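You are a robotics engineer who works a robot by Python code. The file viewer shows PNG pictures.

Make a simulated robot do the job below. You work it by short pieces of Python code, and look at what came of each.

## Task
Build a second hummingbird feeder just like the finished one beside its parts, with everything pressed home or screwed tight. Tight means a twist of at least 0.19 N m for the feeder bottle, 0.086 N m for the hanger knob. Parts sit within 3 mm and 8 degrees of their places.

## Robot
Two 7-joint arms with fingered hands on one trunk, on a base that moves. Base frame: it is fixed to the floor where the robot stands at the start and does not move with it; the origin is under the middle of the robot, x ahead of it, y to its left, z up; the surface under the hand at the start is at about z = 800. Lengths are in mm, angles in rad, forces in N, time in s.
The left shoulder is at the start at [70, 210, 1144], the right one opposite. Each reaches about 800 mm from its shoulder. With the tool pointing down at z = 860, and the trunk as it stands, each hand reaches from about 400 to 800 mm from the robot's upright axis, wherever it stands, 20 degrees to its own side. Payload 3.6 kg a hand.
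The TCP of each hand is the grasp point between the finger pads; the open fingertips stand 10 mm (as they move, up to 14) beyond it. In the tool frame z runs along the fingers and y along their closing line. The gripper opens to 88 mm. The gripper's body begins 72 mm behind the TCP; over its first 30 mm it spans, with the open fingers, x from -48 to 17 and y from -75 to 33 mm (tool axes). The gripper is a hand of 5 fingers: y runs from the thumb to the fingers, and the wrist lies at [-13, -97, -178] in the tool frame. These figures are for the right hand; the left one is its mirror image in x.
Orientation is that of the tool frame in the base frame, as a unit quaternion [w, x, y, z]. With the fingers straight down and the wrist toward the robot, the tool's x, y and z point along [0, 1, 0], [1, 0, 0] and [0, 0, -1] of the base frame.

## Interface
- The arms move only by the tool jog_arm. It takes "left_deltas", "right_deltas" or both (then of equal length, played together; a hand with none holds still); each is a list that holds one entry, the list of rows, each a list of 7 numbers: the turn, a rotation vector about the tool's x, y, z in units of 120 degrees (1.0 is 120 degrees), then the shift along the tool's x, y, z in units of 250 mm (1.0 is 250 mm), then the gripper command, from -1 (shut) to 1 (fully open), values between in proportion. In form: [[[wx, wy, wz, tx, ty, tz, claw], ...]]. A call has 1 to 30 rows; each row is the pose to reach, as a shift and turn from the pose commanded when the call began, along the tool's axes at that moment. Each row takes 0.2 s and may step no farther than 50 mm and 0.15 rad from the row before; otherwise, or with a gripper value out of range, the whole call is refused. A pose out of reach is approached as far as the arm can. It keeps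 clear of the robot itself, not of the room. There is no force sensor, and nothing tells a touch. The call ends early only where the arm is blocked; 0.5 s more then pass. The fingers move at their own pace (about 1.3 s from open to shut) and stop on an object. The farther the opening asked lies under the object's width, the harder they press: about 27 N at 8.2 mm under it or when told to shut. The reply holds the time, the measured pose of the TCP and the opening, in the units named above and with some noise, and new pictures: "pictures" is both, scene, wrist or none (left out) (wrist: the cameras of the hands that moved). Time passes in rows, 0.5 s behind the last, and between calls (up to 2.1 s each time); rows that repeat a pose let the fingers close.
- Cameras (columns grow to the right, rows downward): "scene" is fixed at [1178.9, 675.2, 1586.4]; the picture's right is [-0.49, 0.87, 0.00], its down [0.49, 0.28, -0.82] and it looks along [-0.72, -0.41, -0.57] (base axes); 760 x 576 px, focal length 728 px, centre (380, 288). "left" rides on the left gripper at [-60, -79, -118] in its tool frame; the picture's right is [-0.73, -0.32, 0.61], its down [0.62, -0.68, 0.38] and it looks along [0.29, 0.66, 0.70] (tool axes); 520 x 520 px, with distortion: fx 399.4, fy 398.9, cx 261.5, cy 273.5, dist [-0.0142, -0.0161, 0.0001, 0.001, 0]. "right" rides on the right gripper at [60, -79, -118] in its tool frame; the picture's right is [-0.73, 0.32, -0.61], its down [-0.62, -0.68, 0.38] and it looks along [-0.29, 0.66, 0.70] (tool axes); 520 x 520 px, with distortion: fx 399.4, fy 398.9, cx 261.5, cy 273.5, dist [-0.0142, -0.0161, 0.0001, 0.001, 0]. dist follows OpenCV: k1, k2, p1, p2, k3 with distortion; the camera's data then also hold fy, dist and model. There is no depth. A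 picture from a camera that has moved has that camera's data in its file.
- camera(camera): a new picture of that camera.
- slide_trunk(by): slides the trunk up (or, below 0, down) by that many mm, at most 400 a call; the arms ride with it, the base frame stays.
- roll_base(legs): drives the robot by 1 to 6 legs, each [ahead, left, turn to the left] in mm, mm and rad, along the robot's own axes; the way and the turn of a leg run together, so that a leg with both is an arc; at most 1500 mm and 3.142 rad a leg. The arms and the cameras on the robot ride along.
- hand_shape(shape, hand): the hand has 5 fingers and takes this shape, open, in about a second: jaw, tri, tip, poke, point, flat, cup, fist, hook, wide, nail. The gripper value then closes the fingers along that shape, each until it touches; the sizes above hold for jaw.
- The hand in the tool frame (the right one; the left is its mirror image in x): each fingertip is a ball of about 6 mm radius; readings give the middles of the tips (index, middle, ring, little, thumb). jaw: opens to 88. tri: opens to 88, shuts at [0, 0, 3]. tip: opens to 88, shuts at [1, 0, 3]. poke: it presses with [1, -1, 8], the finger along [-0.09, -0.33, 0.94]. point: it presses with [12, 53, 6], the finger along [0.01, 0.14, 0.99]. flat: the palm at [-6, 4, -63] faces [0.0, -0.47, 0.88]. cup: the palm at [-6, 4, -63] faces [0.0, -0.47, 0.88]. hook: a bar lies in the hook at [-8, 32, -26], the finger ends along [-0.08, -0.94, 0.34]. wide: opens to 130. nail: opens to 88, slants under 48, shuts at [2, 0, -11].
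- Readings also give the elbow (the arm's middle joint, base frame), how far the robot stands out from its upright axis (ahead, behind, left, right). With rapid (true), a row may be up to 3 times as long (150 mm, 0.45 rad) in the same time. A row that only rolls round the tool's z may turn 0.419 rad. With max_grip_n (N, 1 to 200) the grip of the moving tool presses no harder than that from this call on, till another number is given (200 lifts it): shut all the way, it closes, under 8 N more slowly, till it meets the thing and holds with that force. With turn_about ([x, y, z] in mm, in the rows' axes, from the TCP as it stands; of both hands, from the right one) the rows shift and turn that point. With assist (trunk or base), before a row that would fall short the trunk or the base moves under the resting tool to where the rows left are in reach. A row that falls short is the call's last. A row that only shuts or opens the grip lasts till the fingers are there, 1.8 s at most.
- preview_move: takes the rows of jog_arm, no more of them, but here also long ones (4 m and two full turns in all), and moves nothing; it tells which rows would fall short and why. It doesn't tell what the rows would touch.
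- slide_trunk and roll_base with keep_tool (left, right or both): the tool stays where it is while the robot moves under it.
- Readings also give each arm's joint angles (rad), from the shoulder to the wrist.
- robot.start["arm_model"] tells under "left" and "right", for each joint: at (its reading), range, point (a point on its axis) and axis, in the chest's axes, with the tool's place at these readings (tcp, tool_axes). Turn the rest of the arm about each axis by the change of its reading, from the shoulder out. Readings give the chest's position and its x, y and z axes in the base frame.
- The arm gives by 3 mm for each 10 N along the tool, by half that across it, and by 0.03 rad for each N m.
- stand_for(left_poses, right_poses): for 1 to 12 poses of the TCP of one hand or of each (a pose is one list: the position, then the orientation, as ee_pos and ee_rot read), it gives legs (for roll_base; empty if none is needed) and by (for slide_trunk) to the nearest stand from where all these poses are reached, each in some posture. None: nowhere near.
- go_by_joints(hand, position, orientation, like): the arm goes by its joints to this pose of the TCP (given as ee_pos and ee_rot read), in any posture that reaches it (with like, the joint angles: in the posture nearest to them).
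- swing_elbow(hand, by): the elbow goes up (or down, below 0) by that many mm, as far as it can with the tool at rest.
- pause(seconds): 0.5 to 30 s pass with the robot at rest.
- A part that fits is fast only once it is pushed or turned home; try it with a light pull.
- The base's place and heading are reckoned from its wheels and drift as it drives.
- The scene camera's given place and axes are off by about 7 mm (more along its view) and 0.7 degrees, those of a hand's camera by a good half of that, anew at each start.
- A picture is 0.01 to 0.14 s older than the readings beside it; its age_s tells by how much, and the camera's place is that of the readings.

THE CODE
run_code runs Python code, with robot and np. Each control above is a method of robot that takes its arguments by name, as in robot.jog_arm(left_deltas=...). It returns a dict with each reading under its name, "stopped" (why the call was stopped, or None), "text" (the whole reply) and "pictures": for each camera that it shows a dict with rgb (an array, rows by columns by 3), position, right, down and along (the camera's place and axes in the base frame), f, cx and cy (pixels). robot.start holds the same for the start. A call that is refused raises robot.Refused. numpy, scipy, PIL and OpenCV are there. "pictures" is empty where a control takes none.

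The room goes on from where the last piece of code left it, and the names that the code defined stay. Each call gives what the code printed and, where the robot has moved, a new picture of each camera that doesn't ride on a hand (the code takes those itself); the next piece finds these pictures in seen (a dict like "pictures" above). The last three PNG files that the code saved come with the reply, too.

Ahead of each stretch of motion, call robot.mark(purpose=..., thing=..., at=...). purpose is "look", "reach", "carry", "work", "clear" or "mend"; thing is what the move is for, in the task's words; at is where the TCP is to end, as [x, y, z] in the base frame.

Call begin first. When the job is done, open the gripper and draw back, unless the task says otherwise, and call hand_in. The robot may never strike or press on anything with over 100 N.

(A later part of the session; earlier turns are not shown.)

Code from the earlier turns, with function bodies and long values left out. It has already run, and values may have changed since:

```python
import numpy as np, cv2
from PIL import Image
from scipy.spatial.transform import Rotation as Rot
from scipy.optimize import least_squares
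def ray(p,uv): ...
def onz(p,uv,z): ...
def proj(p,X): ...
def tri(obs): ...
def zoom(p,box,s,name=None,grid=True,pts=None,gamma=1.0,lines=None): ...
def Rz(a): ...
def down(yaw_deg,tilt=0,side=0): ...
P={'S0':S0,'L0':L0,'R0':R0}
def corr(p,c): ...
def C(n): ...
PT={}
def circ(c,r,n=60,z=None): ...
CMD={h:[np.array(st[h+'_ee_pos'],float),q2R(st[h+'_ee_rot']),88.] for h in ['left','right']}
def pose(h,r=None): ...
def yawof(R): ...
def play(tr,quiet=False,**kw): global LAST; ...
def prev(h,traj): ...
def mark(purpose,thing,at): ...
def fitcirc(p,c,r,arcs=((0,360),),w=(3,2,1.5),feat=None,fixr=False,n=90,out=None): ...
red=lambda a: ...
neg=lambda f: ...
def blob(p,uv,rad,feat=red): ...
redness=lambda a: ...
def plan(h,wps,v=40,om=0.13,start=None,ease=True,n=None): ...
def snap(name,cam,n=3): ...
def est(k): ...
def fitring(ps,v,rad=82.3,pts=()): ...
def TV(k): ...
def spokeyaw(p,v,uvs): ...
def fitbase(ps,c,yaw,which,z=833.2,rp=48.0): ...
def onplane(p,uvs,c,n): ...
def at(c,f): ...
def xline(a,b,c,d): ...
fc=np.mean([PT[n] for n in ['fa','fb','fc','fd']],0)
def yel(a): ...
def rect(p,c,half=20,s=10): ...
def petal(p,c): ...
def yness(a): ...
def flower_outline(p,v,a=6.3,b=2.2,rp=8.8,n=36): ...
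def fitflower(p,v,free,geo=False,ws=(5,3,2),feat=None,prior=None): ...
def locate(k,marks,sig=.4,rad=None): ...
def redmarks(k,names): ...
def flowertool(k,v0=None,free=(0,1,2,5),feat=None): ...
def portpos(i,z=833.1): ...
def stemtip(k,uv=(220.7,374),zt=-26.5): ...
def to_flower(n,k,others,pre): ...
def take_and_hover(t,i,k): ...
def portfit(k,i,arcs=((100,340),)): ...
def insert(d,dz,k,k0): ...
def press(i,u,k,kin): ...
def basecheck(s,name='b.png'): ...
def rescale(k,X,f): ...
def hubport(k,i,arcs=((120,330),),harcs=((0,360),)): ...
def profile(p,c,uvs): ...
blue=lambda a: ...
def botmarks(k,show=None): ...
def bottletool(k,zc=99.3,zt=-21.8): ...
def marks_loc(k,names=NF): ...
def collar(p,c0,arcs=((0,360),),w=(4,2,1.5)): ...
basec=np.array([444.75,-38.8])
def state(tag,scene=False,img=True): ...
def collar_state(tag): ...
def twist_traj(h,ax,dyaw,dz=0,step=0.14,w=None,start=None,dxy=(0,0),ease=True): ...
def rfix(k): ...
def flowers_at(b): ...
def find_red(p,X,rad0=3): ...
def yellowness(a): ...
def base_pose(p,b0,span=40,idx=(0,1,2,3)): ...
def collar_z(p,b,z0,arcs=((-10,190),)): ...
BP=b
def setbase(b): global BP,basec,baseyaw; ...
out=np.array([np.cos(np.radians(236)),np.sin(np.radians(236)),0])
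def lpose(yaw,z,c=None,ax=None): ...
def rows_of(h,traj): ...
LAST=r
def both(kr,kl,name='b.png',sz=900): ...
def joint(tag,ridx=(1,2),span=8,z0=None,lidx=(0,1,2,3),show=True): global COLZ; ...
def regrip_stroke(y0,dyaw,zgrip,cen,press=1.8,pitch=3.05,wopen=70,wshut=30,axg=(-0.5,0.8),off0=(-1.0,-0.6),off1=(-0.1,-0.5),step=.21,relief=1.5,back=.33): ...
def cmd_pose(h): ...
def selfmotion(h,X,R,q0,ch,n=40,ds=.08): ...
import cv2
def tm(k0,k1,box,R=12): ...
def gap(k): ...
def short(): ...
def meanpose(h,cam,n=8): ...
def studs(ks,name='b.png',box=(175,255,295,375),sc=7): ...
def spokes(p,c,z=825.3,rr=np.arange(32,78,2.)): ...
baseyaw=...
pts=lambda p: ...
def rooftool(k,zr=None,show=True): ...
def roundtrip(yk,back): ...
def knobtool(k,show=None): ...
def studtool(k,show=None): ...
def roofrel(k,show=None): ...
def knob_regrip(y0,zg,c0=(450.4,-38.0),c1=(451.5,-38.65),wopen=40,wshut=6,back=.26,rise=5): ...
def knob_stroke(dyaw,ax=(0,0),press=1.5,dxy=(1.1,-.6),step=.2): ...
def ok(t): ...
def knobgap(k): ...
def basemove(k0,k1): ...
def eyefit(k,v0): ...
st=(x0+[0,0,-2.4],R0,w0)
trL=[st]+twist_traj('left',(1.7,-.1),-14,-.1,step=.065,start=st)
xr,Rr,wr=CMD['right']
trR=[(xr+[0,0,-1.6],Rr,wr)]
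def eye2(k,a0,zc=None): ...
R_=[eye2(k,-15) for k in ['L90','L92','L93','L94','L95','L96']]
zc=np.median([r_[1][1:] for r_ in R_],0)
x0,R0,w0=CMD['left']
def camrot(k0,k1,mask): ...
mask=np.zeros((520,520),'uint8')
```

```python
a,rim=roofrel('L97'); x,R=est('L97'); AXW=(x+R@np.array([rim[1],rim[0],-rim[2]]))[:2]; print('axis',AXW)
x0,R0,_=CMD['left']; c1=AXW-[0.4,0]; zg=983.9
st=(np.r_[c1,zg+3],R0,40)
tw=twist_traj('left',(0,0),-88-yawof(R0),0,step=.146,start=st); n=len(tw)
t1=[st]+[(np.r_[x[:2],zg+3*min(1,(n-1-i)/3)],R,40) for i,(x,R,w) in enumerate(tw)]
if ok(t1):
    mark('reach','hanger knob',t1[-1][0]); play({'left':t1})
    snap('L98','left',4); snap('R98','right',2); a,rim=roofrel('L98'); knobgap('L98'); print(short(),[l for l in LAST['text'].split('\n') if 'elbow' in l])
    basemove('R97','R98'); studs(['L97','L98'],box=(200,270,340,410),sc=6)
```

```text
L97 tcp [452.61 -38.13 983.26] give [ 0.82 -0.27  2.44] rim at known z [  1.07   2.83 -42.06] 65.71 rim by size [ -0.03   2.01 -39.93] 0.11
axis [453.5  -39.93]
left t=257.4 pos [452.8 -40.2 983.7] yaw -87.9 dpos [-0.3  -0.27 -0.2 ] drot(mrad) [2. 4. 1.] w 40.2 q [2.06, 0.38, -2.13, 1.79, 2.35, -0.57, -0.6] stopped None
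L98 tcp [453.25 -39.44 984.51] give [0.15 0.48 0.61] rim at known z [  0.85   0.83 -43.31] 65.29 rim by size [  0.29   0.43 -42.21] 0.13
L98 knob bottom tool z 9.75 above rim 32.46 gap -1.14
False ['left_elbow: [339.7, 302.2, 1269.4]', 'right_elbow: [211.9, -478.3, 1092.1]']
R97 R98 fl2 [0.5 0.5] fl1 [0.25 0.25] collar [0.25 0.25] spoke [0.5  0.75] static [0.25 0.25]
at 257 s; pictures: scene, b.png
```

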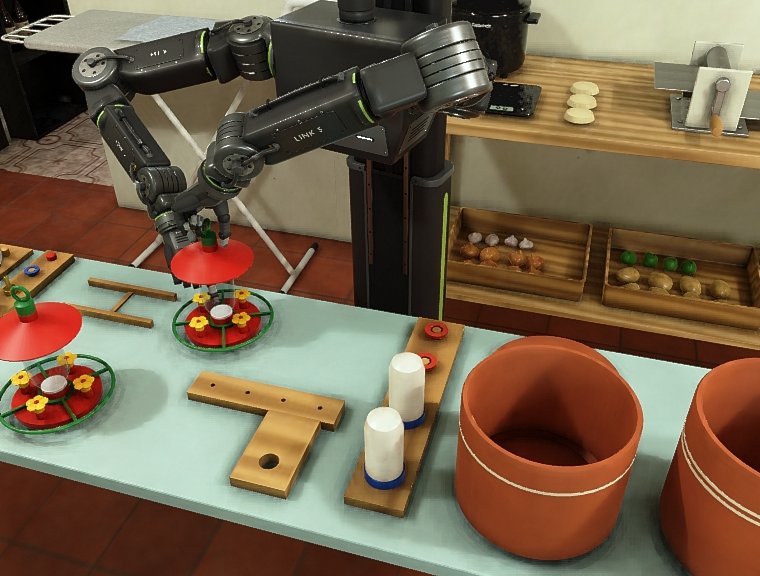

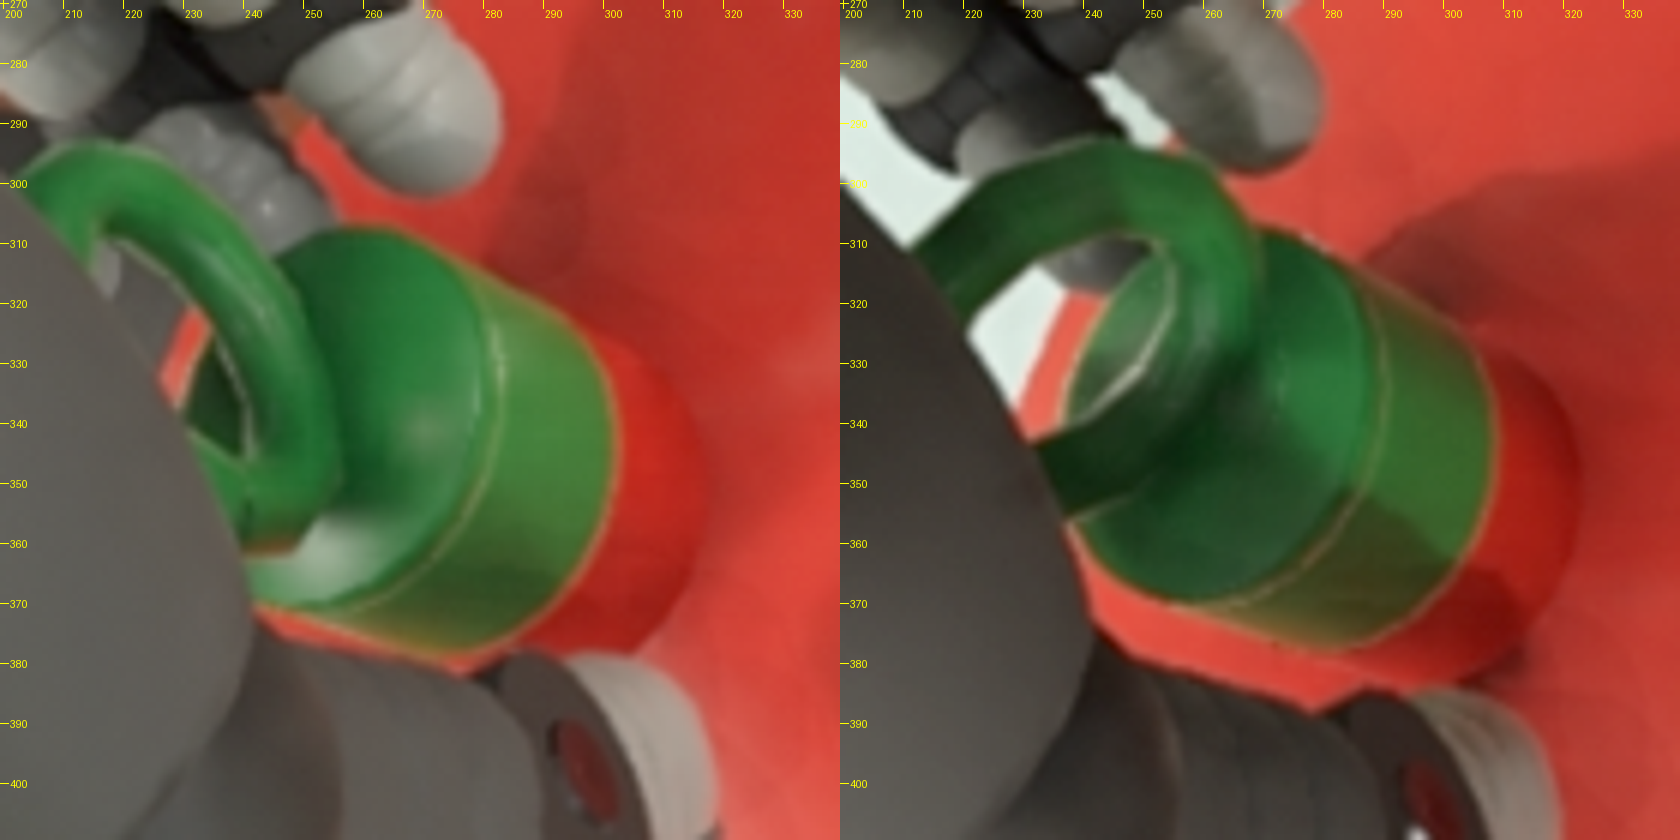

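```python
x0,R0,_=CMD['left']; xg=x0+[0.6,-0.1,0]
mark('work','hanger knob',xg); play({'left':[(xg,R0,40),(xg,R0,6)]},max_grip_n=22)
snap('L99','left',4); snap('R99','right',2); roofrel('L99'); print(LAST['left_fingertips'])
def gives(tag):
    for h,k in (('left','L'+tag),('right','R'+tag)):
        x,R=est(k); print(' ',h,x-CMD[h][0],np.round(Rot.from_matrix(R@CMD[h][1].T).as_rotvec()*1000,1))
gives('99')
st=(xg+[0,0,-2.2],R0,6); t=[st]+twist_traj('left',(0,0),-16,-.1,step=.07,start=st)
if ok(t):
    play({'left':t})
    snap('L100','left',4); snap('R100','right',2); roofrel('L100'); print(LAST['left_fingertips'],LAST['right_fingertips'][0]); gives('100')
    basemove('R99','R100'); studs(['L99','L100'],box=(200,270,340,410),sc=6)
```

```text
left t=258.9 pos [453.1 -40.4 983.4] yaw -88.1 dpos [-0.6  -0.37 -0.5 ] drot(mrad) [ 2.  2. -1.] w 16.5 q [2.06, 0.38, -2.13, 1.79, 2.35, -0.57, -0.6] stopped None
L99 tcp [453.58 -39.6  984.23] give [-0.12  0.43  0.33] rim at known z [  1.05   0.84 -43.03] 65.35 rim by size [  0.41   0.38 -41.79] 0.11
[[-8.1, 13.9, 3.5], [7.1, 14.0, 2.8], [20.3, -6.2, -50.7], [29.5, -5.7, -56.2], [-0.2, -15.6, 2.4]]
  left [-0.12  0.43  0.33] [ 2.3  2.2 -1.7]
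  right [-1.96  0.13  4.26] [19.  -7.6  3.8]
left t=260.7 pos [454.3 -39.3 984.8] yaw -103.7 dpos [0.6  0.73 3.2 ] drot(mrad) [-2. -2.  6.] w 16.2 q [1.91, 0.39, -1.96, 1.66, 2.38, -0.82, -0.91] stopped None
L100 tcp [455.28 -39.23 983.9 ] give [1.58 0.8  2.3 ] rim at known z [  0.39  -0.92 -42.69] 65.05 rim by size [  0.14  -1.1  -42.2 ] 0.1
[[-8.1, 13.9, 3.5], [7.8, 13.2, 3.6], [21.0, -4.4, -54.8], [30.4, -3.3, -59.1], [-2.9, -14.6, 1.6]] [11.2, 53.4, 0.3]
  left [1.58 0.8  2.3 ] [-2.6 -2.6  7. ]
  right [-2.22  0.06  3.78] [18.8 -6.2  4.2]
R99 R100 fl2 [ 0.5 -1.5] fl1 [1.25 0.  ] collar [1.25 0.  ] spoke [-0.25 -2.25] static [ 1.  -0.5]
at 261 s; pictures: scene, b.png
```

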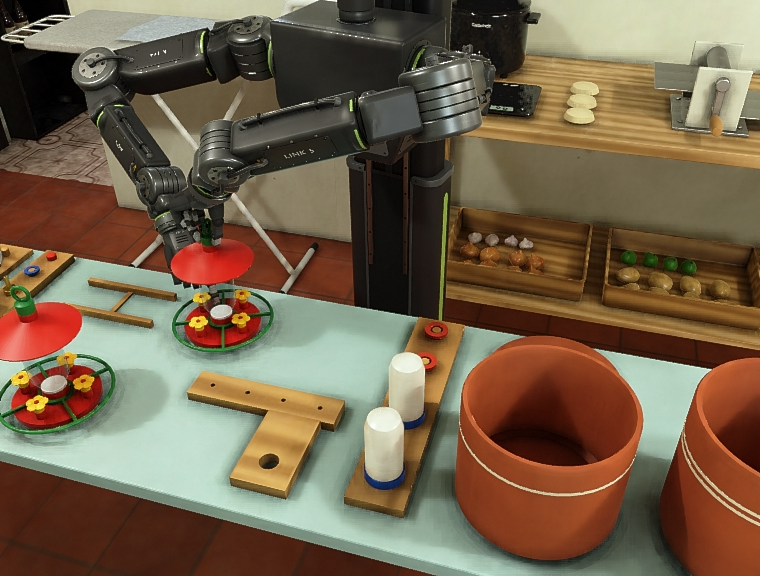

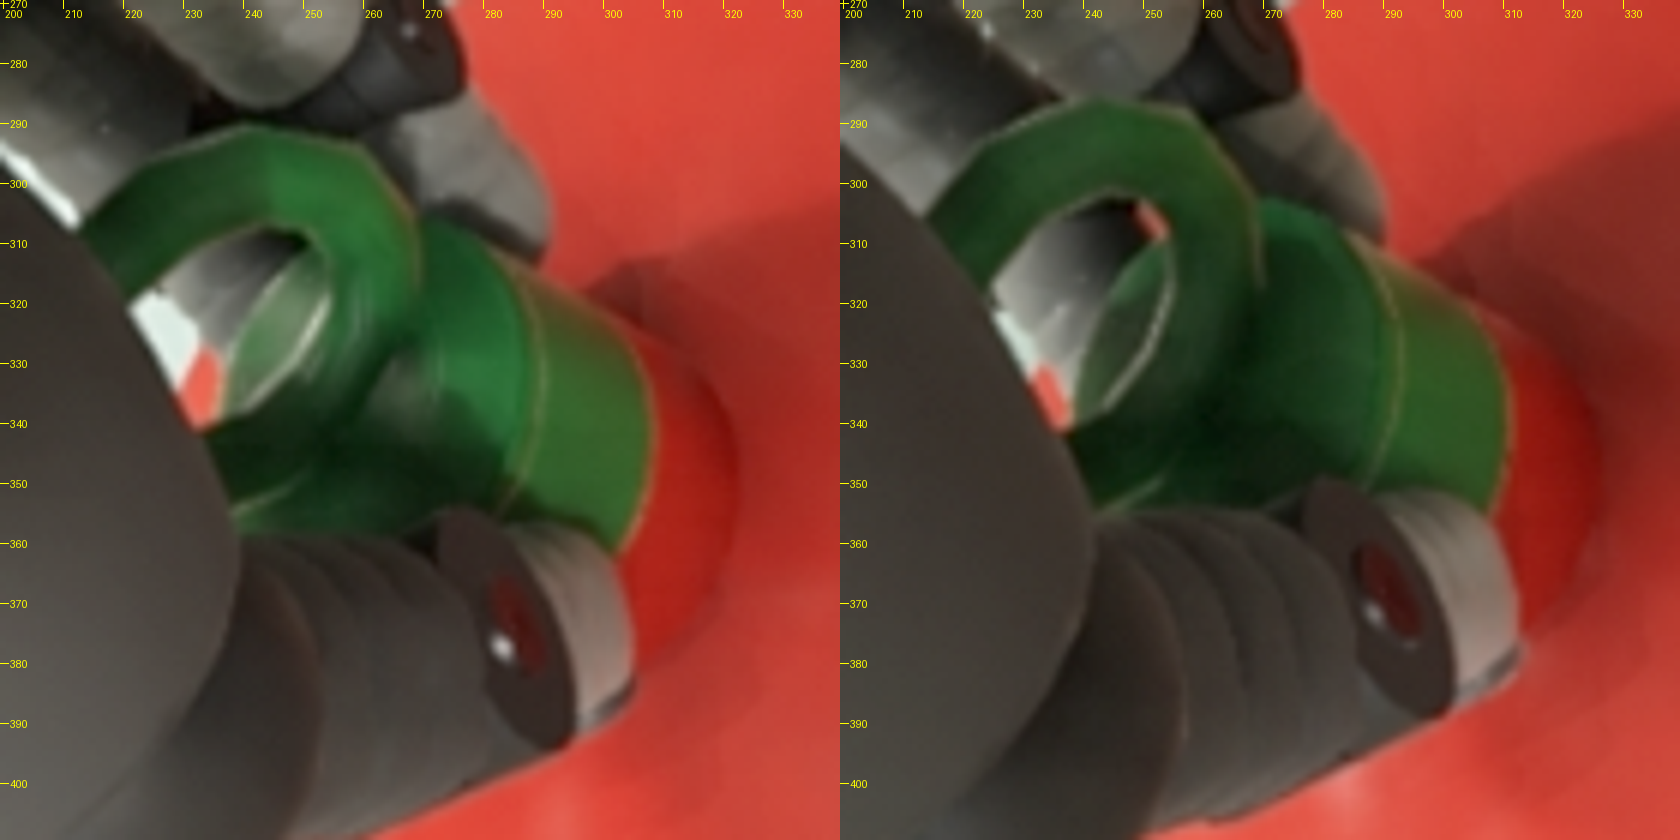

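```python
t=twist_traj('left',(-.5,0),-6,-.4,step=.055)
if ok(t):
    mark('work','hanger knob',t[-1][0]); play({'left':t})
    snap('L101','left',4); snap('R101','right',2); roofrel('L101'); print(LAST['left_fingertips'],LAST['right_fingertips'][0]); gives('101')
    basemove('R100','R101'); studs(['L100','L101'],box=(200,270,340,410),sc=6)
```

```text
left t=261.7 pos [454.4 -39.6 984.9] yaw -109.6 dpos [0.72 0.48 3.7 ] drot(mrad) [-2. -2.  7.] w 15.3 q [1.87, 0.38, -1.92, 1.61, 2.4, -0.91, -1.01] stopped None
L101 tcp [454.68 -39.4  983.94] give [1.   0.68 2.74] rim at known z [  0.67  -1.51 -42.74] 65.09 rim by size [  0.36  -1.72 -42.13] 0.18
[[-8.1, 13.9, 3.5], [7.8, 13.2, 3.6], [21.0, -4.4, -54.8], [30.4, -3.3, -59.1], [-2.9, -13.9, 1.3]] [11.2, 53.4, 0.3]
  left [1.   0.68 2.74] [-1.8 -1.8  7.2]
  right [-2.69  0.99  3.75] [20.2 -6.8  5. ]
R100 R101 fl2 [-0.25  0.75] fl1 [0.5  1.75] collar [0.25 1.75] spoke [-1.75 -0.5 ] static [0.   1.25]
at 262 s; pictures: scene, b.png
```

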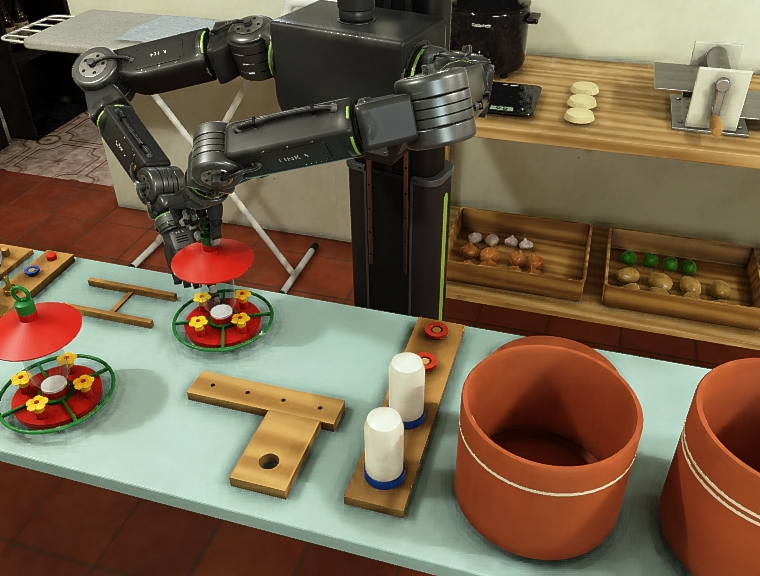

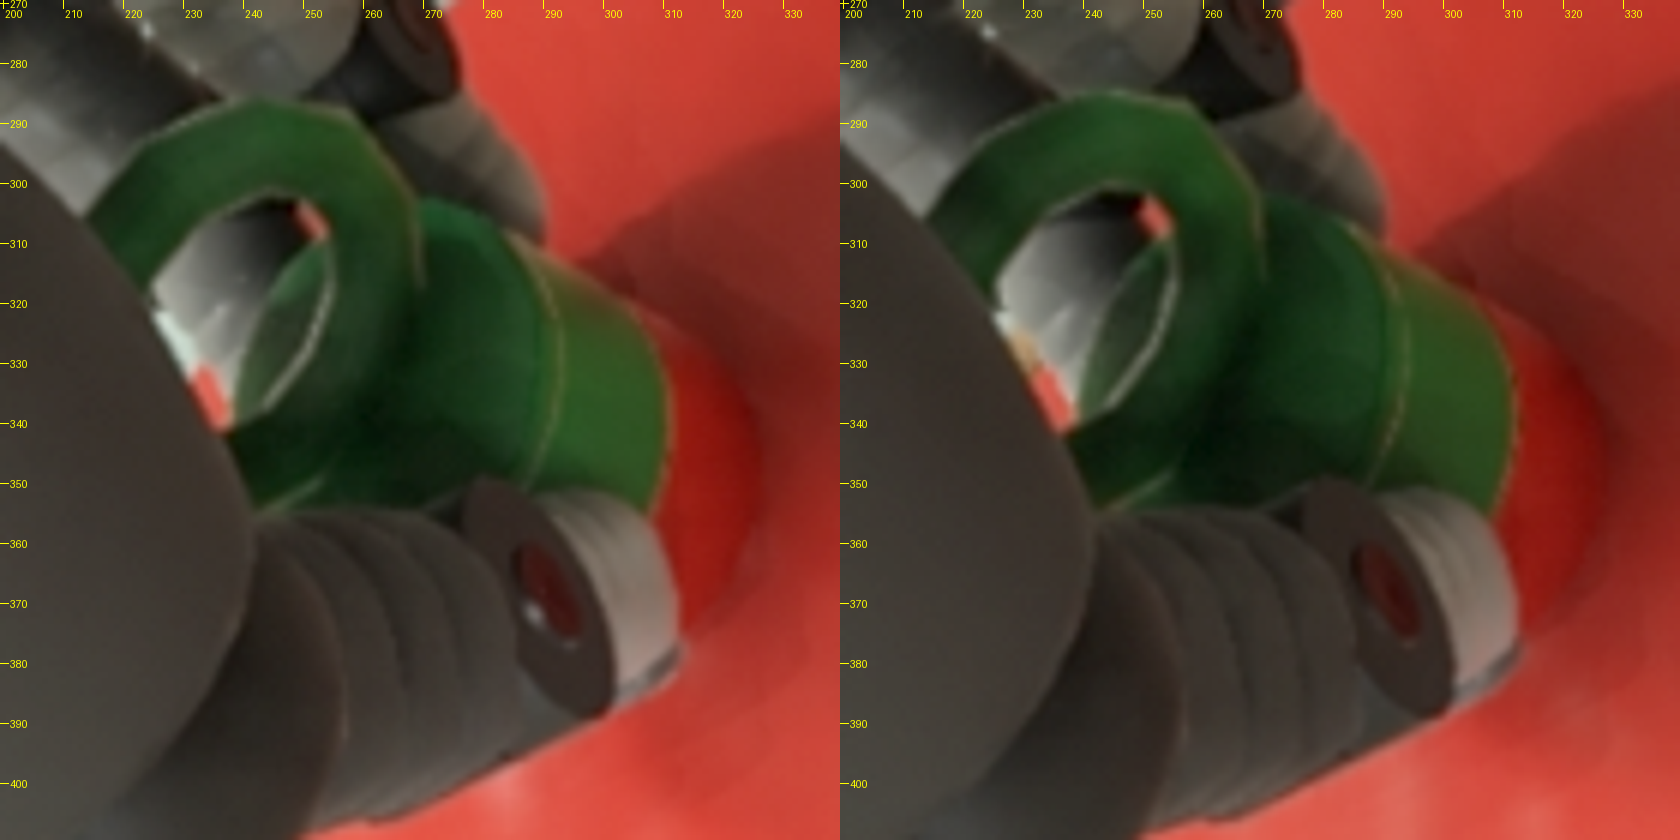

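```python
x0,R0,_=CMD['left']; R1=Rz(np.radians(.4))@R0
trL=[(x0+[0,0,2.6],R1,44),(x0+[0,0,5],R1,44),(x0+[0,0,18],R1,44),(x0+[0,0,40],R1,44),(x0+[0,2,58],R1,44)]
xr,Rr,wr=CMD['right']
trR=[(xr,Rr,wr),(xr+[0,0,1.5],Rr,wr),(xr+[-.5,-.3,6],Rr,wr),(xr+out*6+[0,0,20],Rr,wr),(xr+out*18+[0,0,36],Rr,wr)]
tL=plan('left',[(np.array([440,45,1062.]),down(-92),88),(np.array([410,170,1060.]),down(-60),88)],v=36,start=trL[-1])
tR=plan('right',[(xr+out*60+[0,0,64],down(62,-6),88),(np.array([400,-250,935.]),down(72,-4),88)],v=28,start=trR[-1])
print(len(tL),len(tR)); prev('right',trR+tR)
if ok(trL+tL):
    mark('clear','hanger knob',tL[-1][0]); play({'left':trL+tL,'right':trR+tR})
    snap('L102','left',4); snap('R102','right',4); s=snap('S102','scene',6); both('R102','L102')
```

```text
9 7
every row is in reach
right fingertips at the last pose, as now bent (base frame): [[403.0, -197.0, 938.0], [402.0, -262.0, 982.0], [414.0, -268.0, 986.0], [423.0, -272.0, 990.0], [391.0, -223.0, 959.0]]
left t=265.3 pos [ 410.4  169.9 1059.1] yaw -60.1 dpos [ 0.4 -0.1 -0.9] drot(mrad) [ 1.  2. -2.] w 82.4 q [2.38, 1.16, -2.16, 2.21, 1.99, -0.9, -0.12] stopped None
right t=265.3 pos [ 398.2 -251.2  934.8] yaw 72.0 dpos [-1.8 -1.2 -0.2] drot(mrad) [ 1. -3.  1.] w 80.8 q [1.6, 1.48, -1.74, 2.13, 1.99, -0.89, -0.8] stopped None
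at 265 s; pictures: scene, b.png
```

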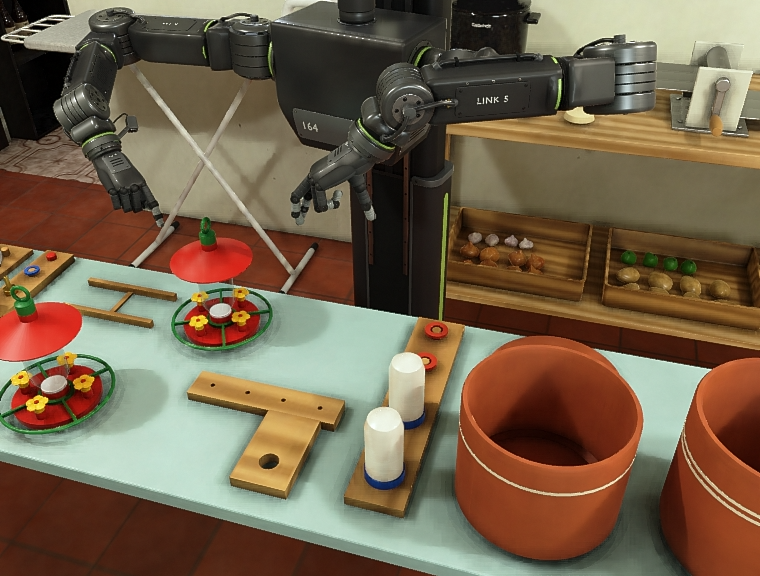

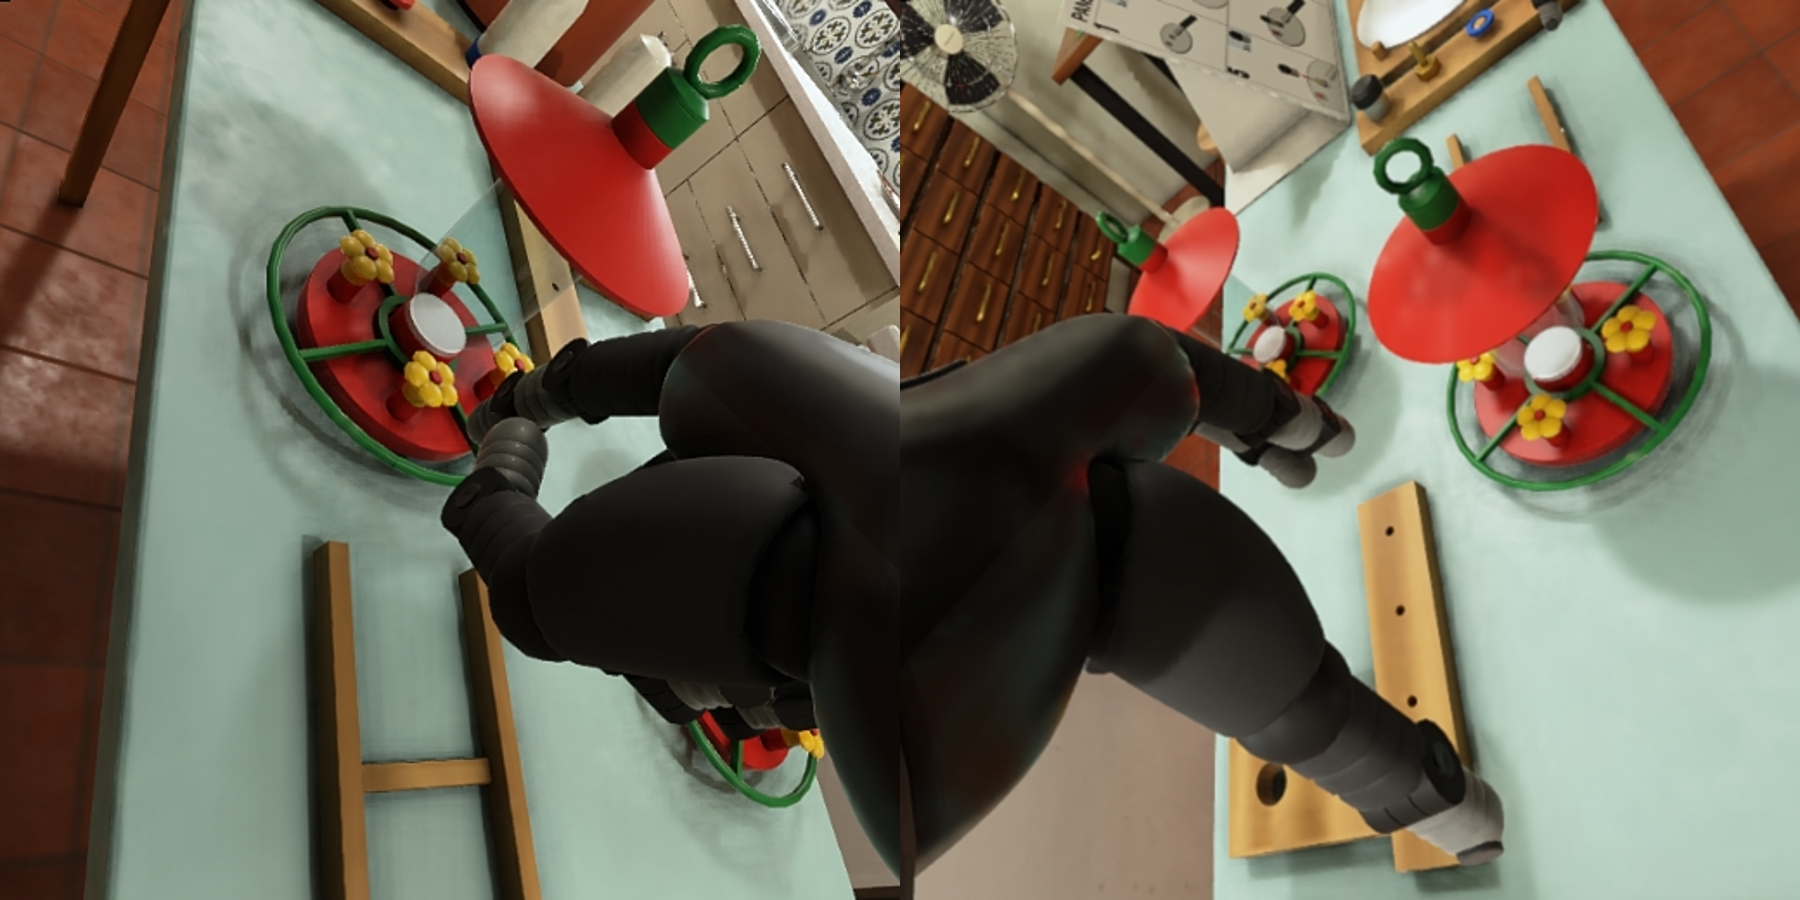

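```python
pl,pr=C('L102'),C('R102')
bR,m,e=base_pose(pr,[454.5,-39.5,-6],12,idx=(1,2,3)); print('base R',bR,m,e)
bL,m,e=base_pose(pl,[454.5,-39.5,-6],12,idx=(0,1,2)); print('base L',bL,m,e)
setbase((bR+bL)/2)
for i in range(4):
    ob=[(p,find_red(p,PT['n%d'%i])) for p in (pl,pr)]; ob=[o for o in ob if o[1] is not None]
    if len(ob)==2: print('flower',i,tri(ob)[0]-np.r_[basec,0])
cl=collar(pl,np.r_[basec,840],w=(4,2,1.5)); cr=collar(pr,np.r_[basec,840],w=(4,2,1.5)); CC=tri([(pl,cl[2]),(pr,cr[2])])[0]; print('collar',CC)
vv,n,e=fitring([pl,pr],np.r_[basec,822.6,0,0,0]); print('ring off',vv[:2]-CC[:2],'z',round(vv[2],2),'tilt',np.round(vv[3:5]*1000),n,round(e,2))
for p,b in ((pl,bL),(pr,bR)):
    by=baseyaw; baseyaw=b[2]; print('spokes',spokes(p,vv[:2],822.6)); baseyaw=by
al=fitcirc(pl,np.r_[basec,941.2],65,feat=neg(redness),w=(5,3,2),fixr=True); ar=fitcirc(pr,np.r_[basec,941.2],65,feat=neg(redness),w=(5,3,2),fixr=True); print('roof rim',tri([(pl,al[2]),(pr,ar[2])])[0],al[3],ar[3])
ov=lambda p,c:np.vstack([proj(p,circ(np.r_[c[:2],974.8],12.3,16)),proj(p,circ(np.r_[c[:2],988.3],12.3,16)),proj(p,circ(np.r_[c[:2],941.2],65,40)),proj(p,[np.r_[c[:2],1017]])])
W=Image.new('RGB',(1900,1150)); W.paste(zoom(pr,(140,0,450,290),3,gamma=.8,pts=ov(pr,CC)),(0,0)); W.paste(zoom(pl,(100,70,480,295),2,gamma=.8,pts=np.vstack([ov(pl,CC),ov(pl,fc)])),(940,0))
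W.paste(zoom(pl,(190,170,240,220),9,gamma=.6),(940,480)); W.paste(zoom(pl,(345,175,415,240),7,gamma=.6),(1400,480)); W.save('a.png')
a0=P['S0']['rgb'].astype(float); a1=P['S102']['rgb'].astype(float); d=np.abs(a0/a0.mean()-a1/a1.mean()).max(-1)
W=Image.new('RGB',(1520,1152)); W.paste(Image.fromarray(np.clip(a0,0,255).astype('uint8')),(0,0)); W.paste(Image.fromarray(np.clip(a1,0,255).astype('uint8')),(760,0)); W.paste(Image.fromarray(np.clip(d*300,0,255).astype('uint8')),(380,576)); W.save('b.png')
```

```text
base R [451.23 -43.3   -6.28] [1, 2, 3] 0.3738449812175304
base L [451.54 -42.47  -7.8 ] [0, 1, 2] 4.033911168775717
flower 0 [ 46.61  -9.48 851.62]
flower 1 [  5.89  48.28 848.24]
flower 2 [-47.34   6.19 848.16]
flower 3 [ -9.   -50.75 850.37]
collar [451.78 -42.34 839.15]
ring off [-1.06  0.04] z 822.06 tilt [5. 8.] [68, 48] 0.28
spokes [(4.3, 0.26), (4.1, 0.4), (-0.2, 0.26), (3.2, -1.92)]
spokes [(4.1, 0.29), (-1.4, -0.21), (2.5, 0.4), (5.7, -0.05)]
roof rim [451.39 -41.93 940.46] 0.30832115720345143 0.9667012892884088
at 265 s; pictures: a.png, b.png
```

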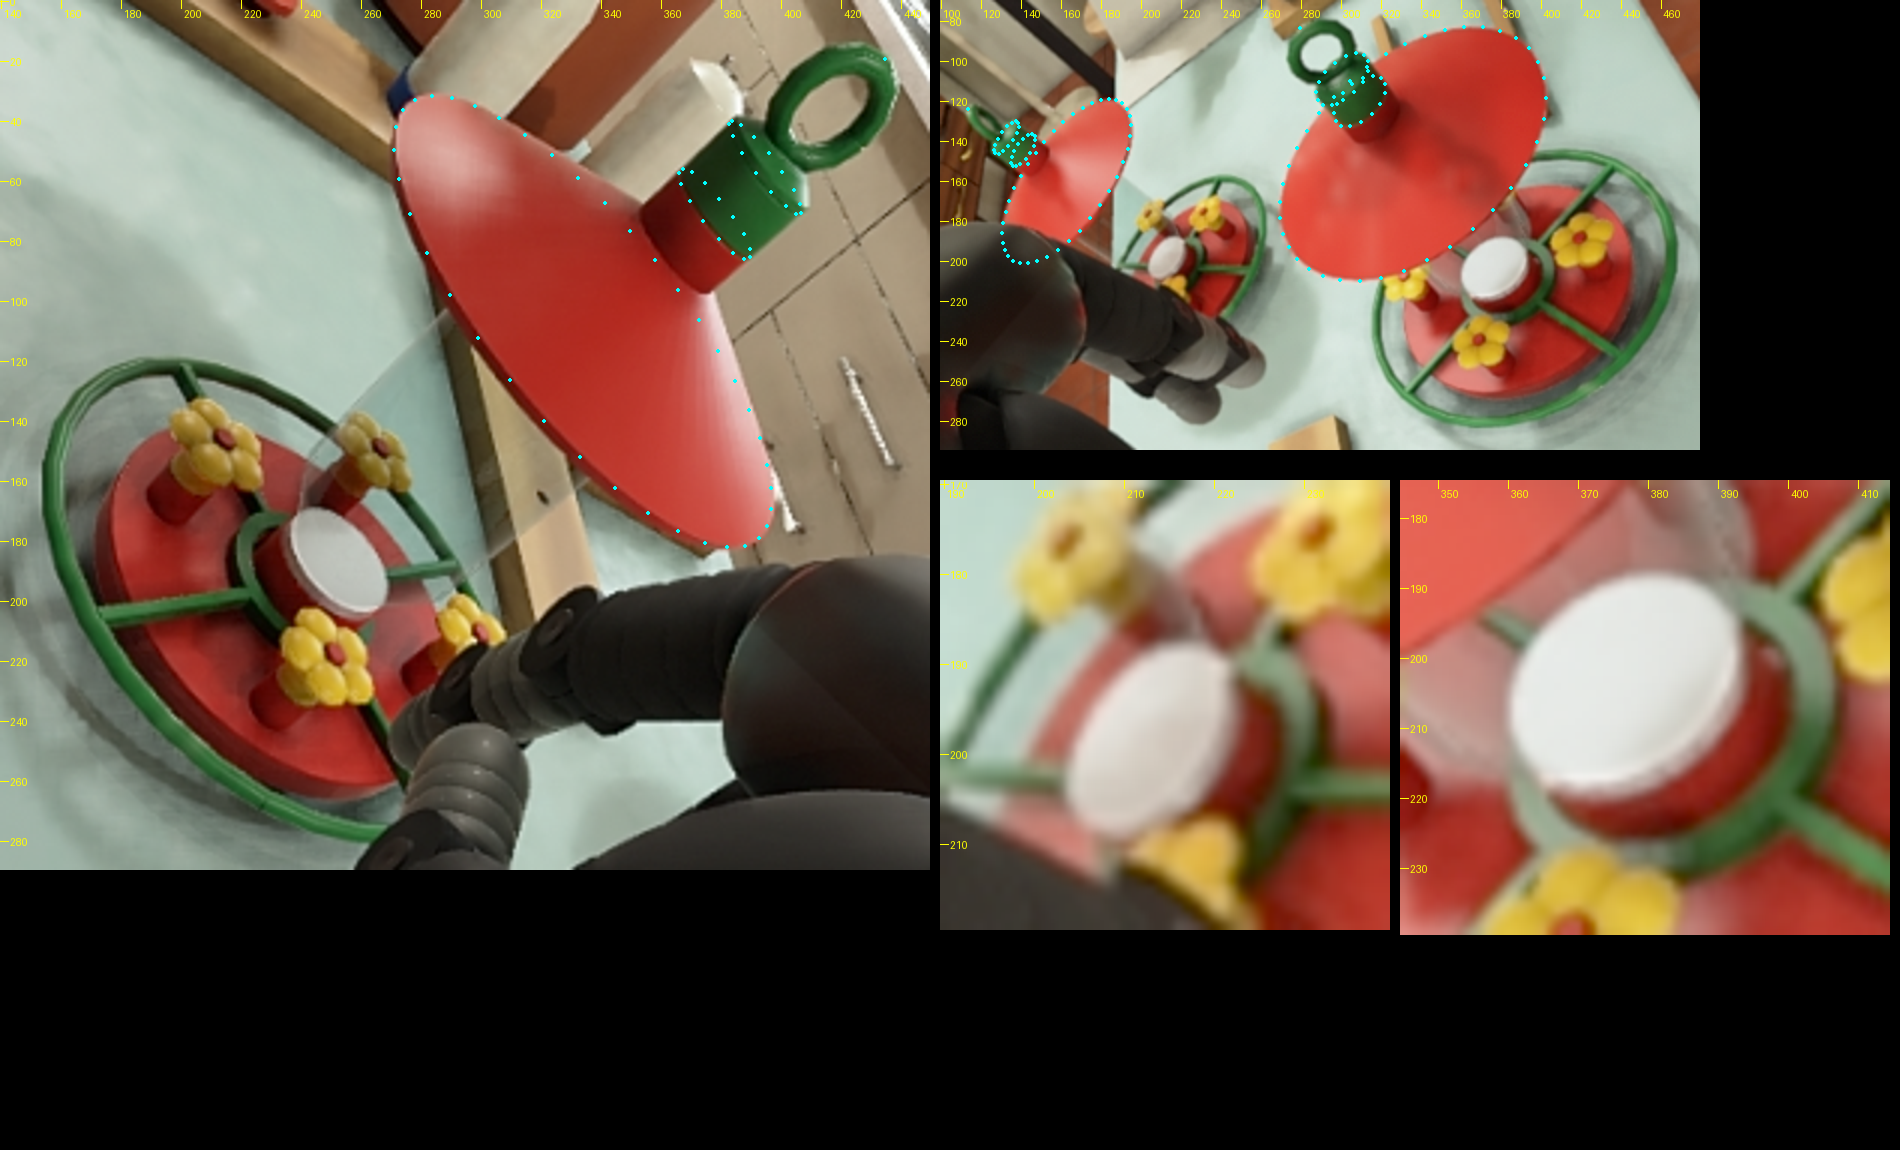

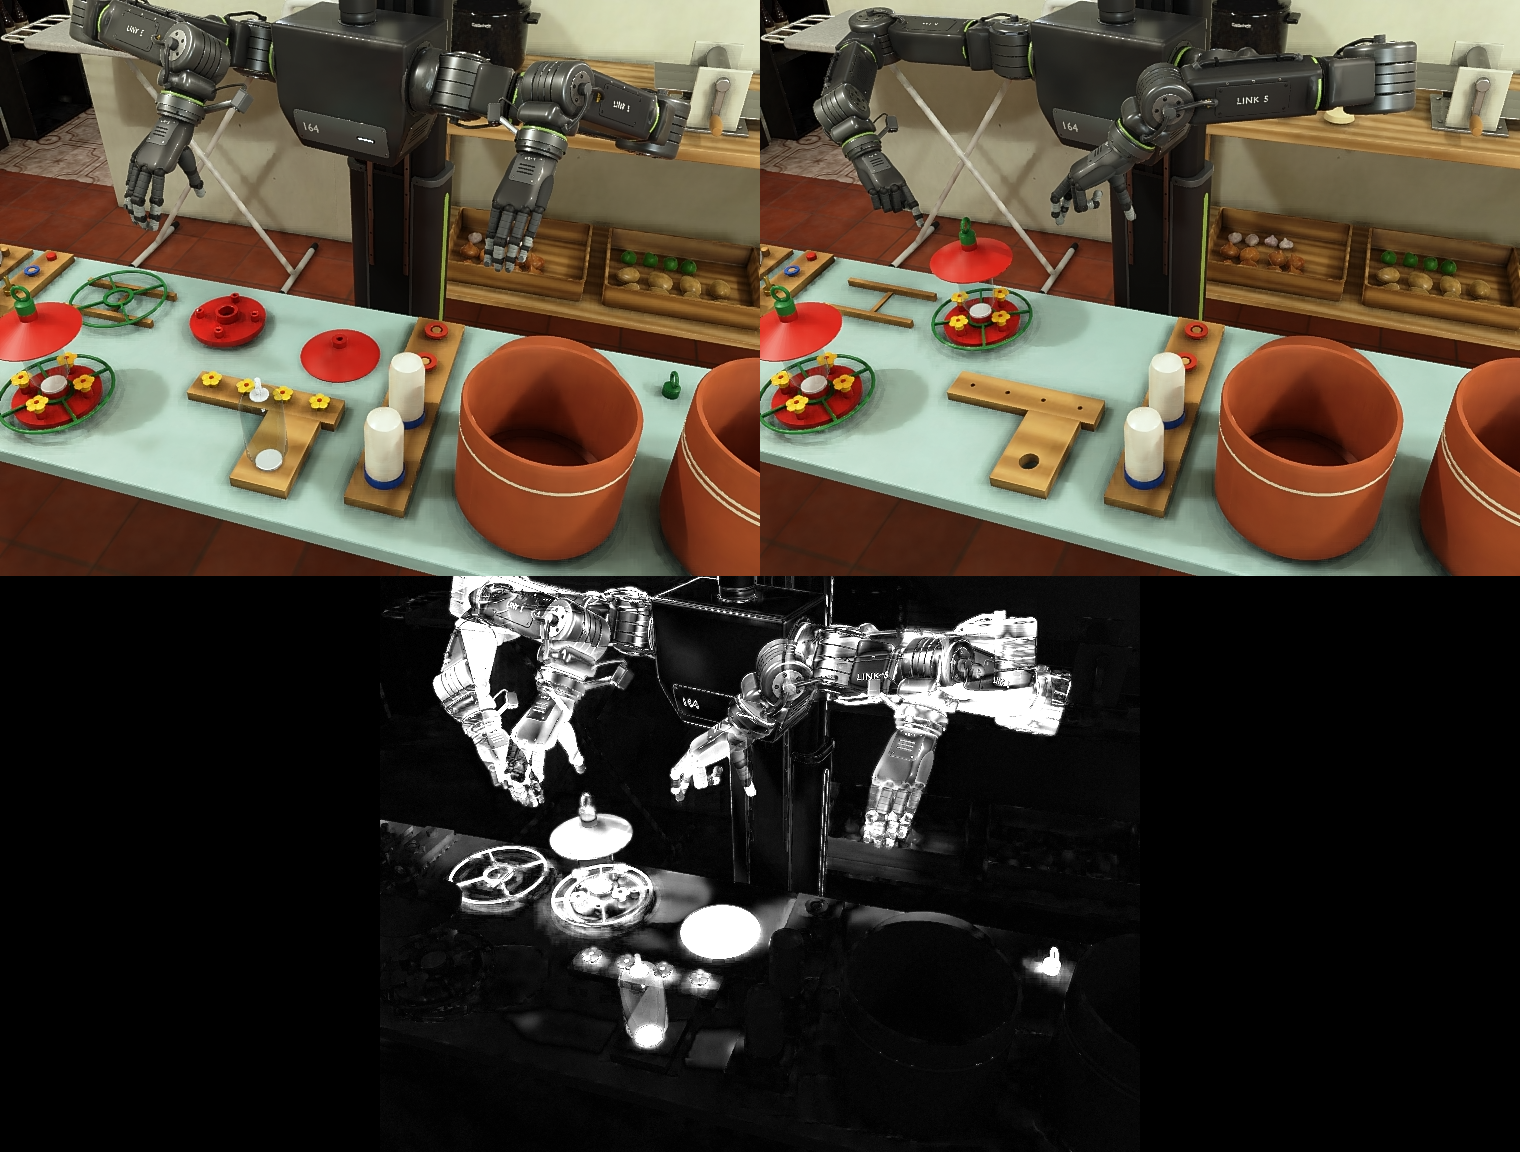

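```python
setbase([451.4,-42.9,-6.3])
s0,s1=C('S0'),C('S102')
def ports_from(p,uvs,z):
    X=onz(p,np.array(uvs,float),z); c=X.mean(0); a=np.degrees(np.arctan2(X[:,1]-c[1],X[:,0]-c[0])); return c,a
W=Image.new('RGB',(1900,900))
W.paste(zoom(s0,(182,283,276,355),10,gamma=.7,pts=proj(s0,[PT['p%d'%i] for i in range(4)])),(0,0))
sp=np.vstack([np.c_[450.5+r_*np.cos(np.radians(baseyaw+45+90*np.arange(4))),-42.5+r_*np.sin(np.radians(baseyaw+45+90*np.arange(4))),[825]*4] for r_ in (35,50,65,78)])
W.paste(zoom(s1,(168,280,276,355),9,gamma=.7,pts=proj(s1,np.vstack([flowers_at(BP),sp]))),(945,0)); W.save('a.png')
X=np.array([PT['p%d'%i] for i in range(4)]); c=X.mean(0); print(c,np.degrees(np.arctan2(X[:,1]-c[1],X[:,0]-c[0])))
us=[blob(s0,proj(s0,x),3,neg(red)) for x in X]; print(ports_from(s0,us,833.1))
for p in (pl,pr): print(spokes(p,np.array([450.6,-42.5]),822.6))
W=Image.new('RGB',(1900,950)); W.paste(zoom(pr,(145,110,315,290),5,gamma=.7,pts=proj(pr,np.vstack([flowers_at(BP),sp]))),(0,0)); W.paste(zoom(pl,(305,135,480,295),5,gamma=.7,pts=proj(pl,np.vstack([flowers_at(BP),sp]))),(900,0)); W.save('b.png')
```

```text
[443.37 -36.71 833.16] [  22.01  112.52 -158.03  -67.7 ]
(array([442.68, -38.37, 833.1 ]), array([  23.95,  109.96, -156.43,  -68.33]))
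[(2.8, 0.27), (2.4, 0.4), (-1.3, 0.26), (8.0, -1.92)]
[(4.1, 0.29), (-2.2, -0.21), (2.5, 0.4), (5.9, -0.05)]
at 265 s; pictures: a.png, b.png
```

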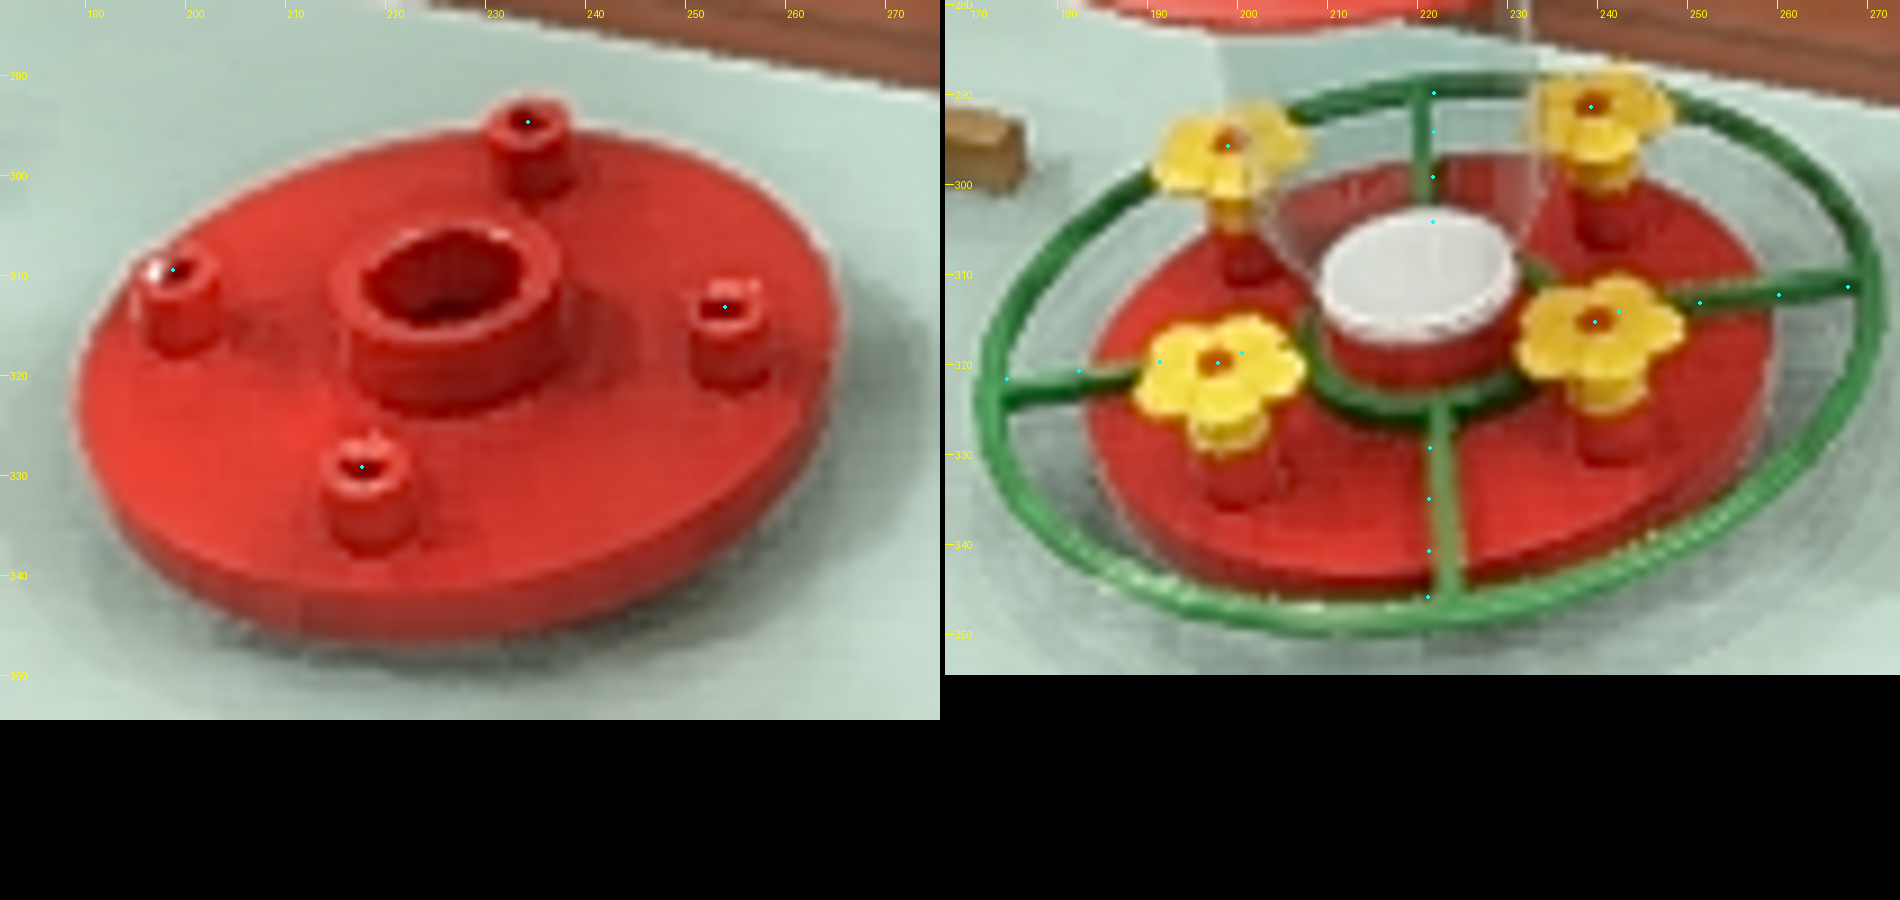

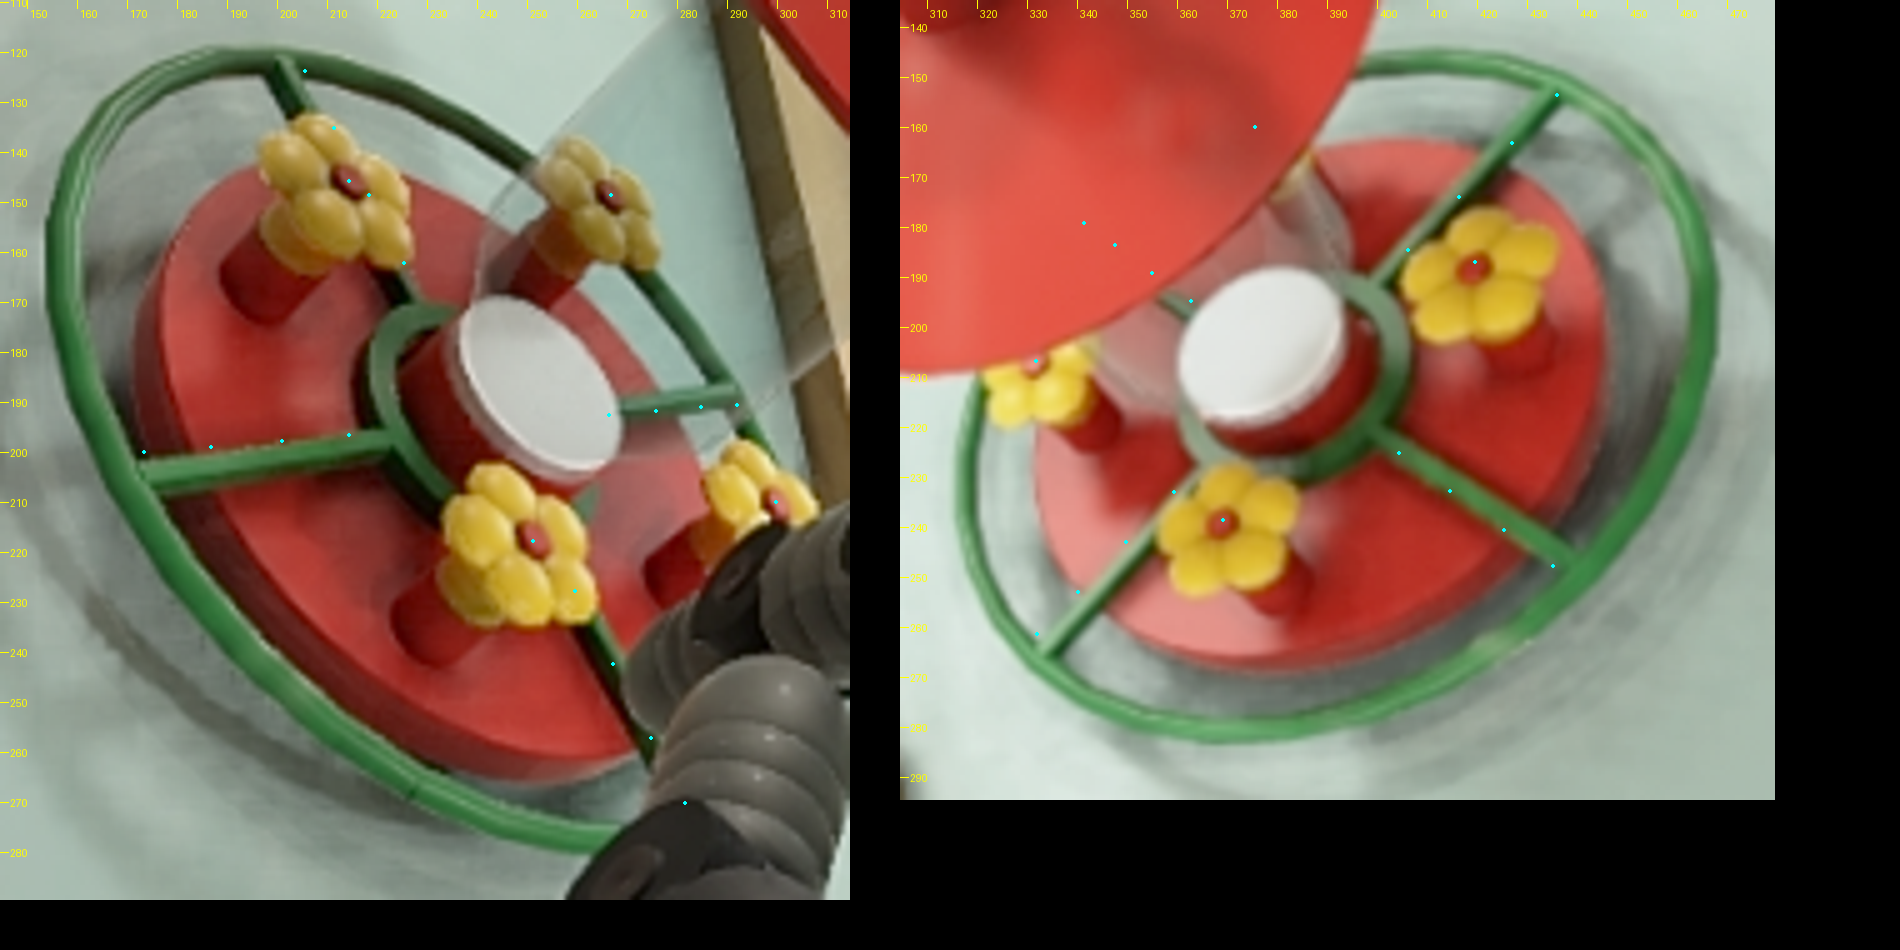

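```python
mark('clear','feeder base',pose('right',LAST)[0])
r=robot.hand_shape(shape='jaw',hand='right'); LAST=r
print(r['right_grip_width'],r['left_grip_width'],r['stopped'])
s=snap('S103','scene',4); zoom(s,(0,190,300,450),4,'a.png',gamma=.85)
```

```text
80.3 82.4 None
at 266 s; pictures: scene, a.png
```

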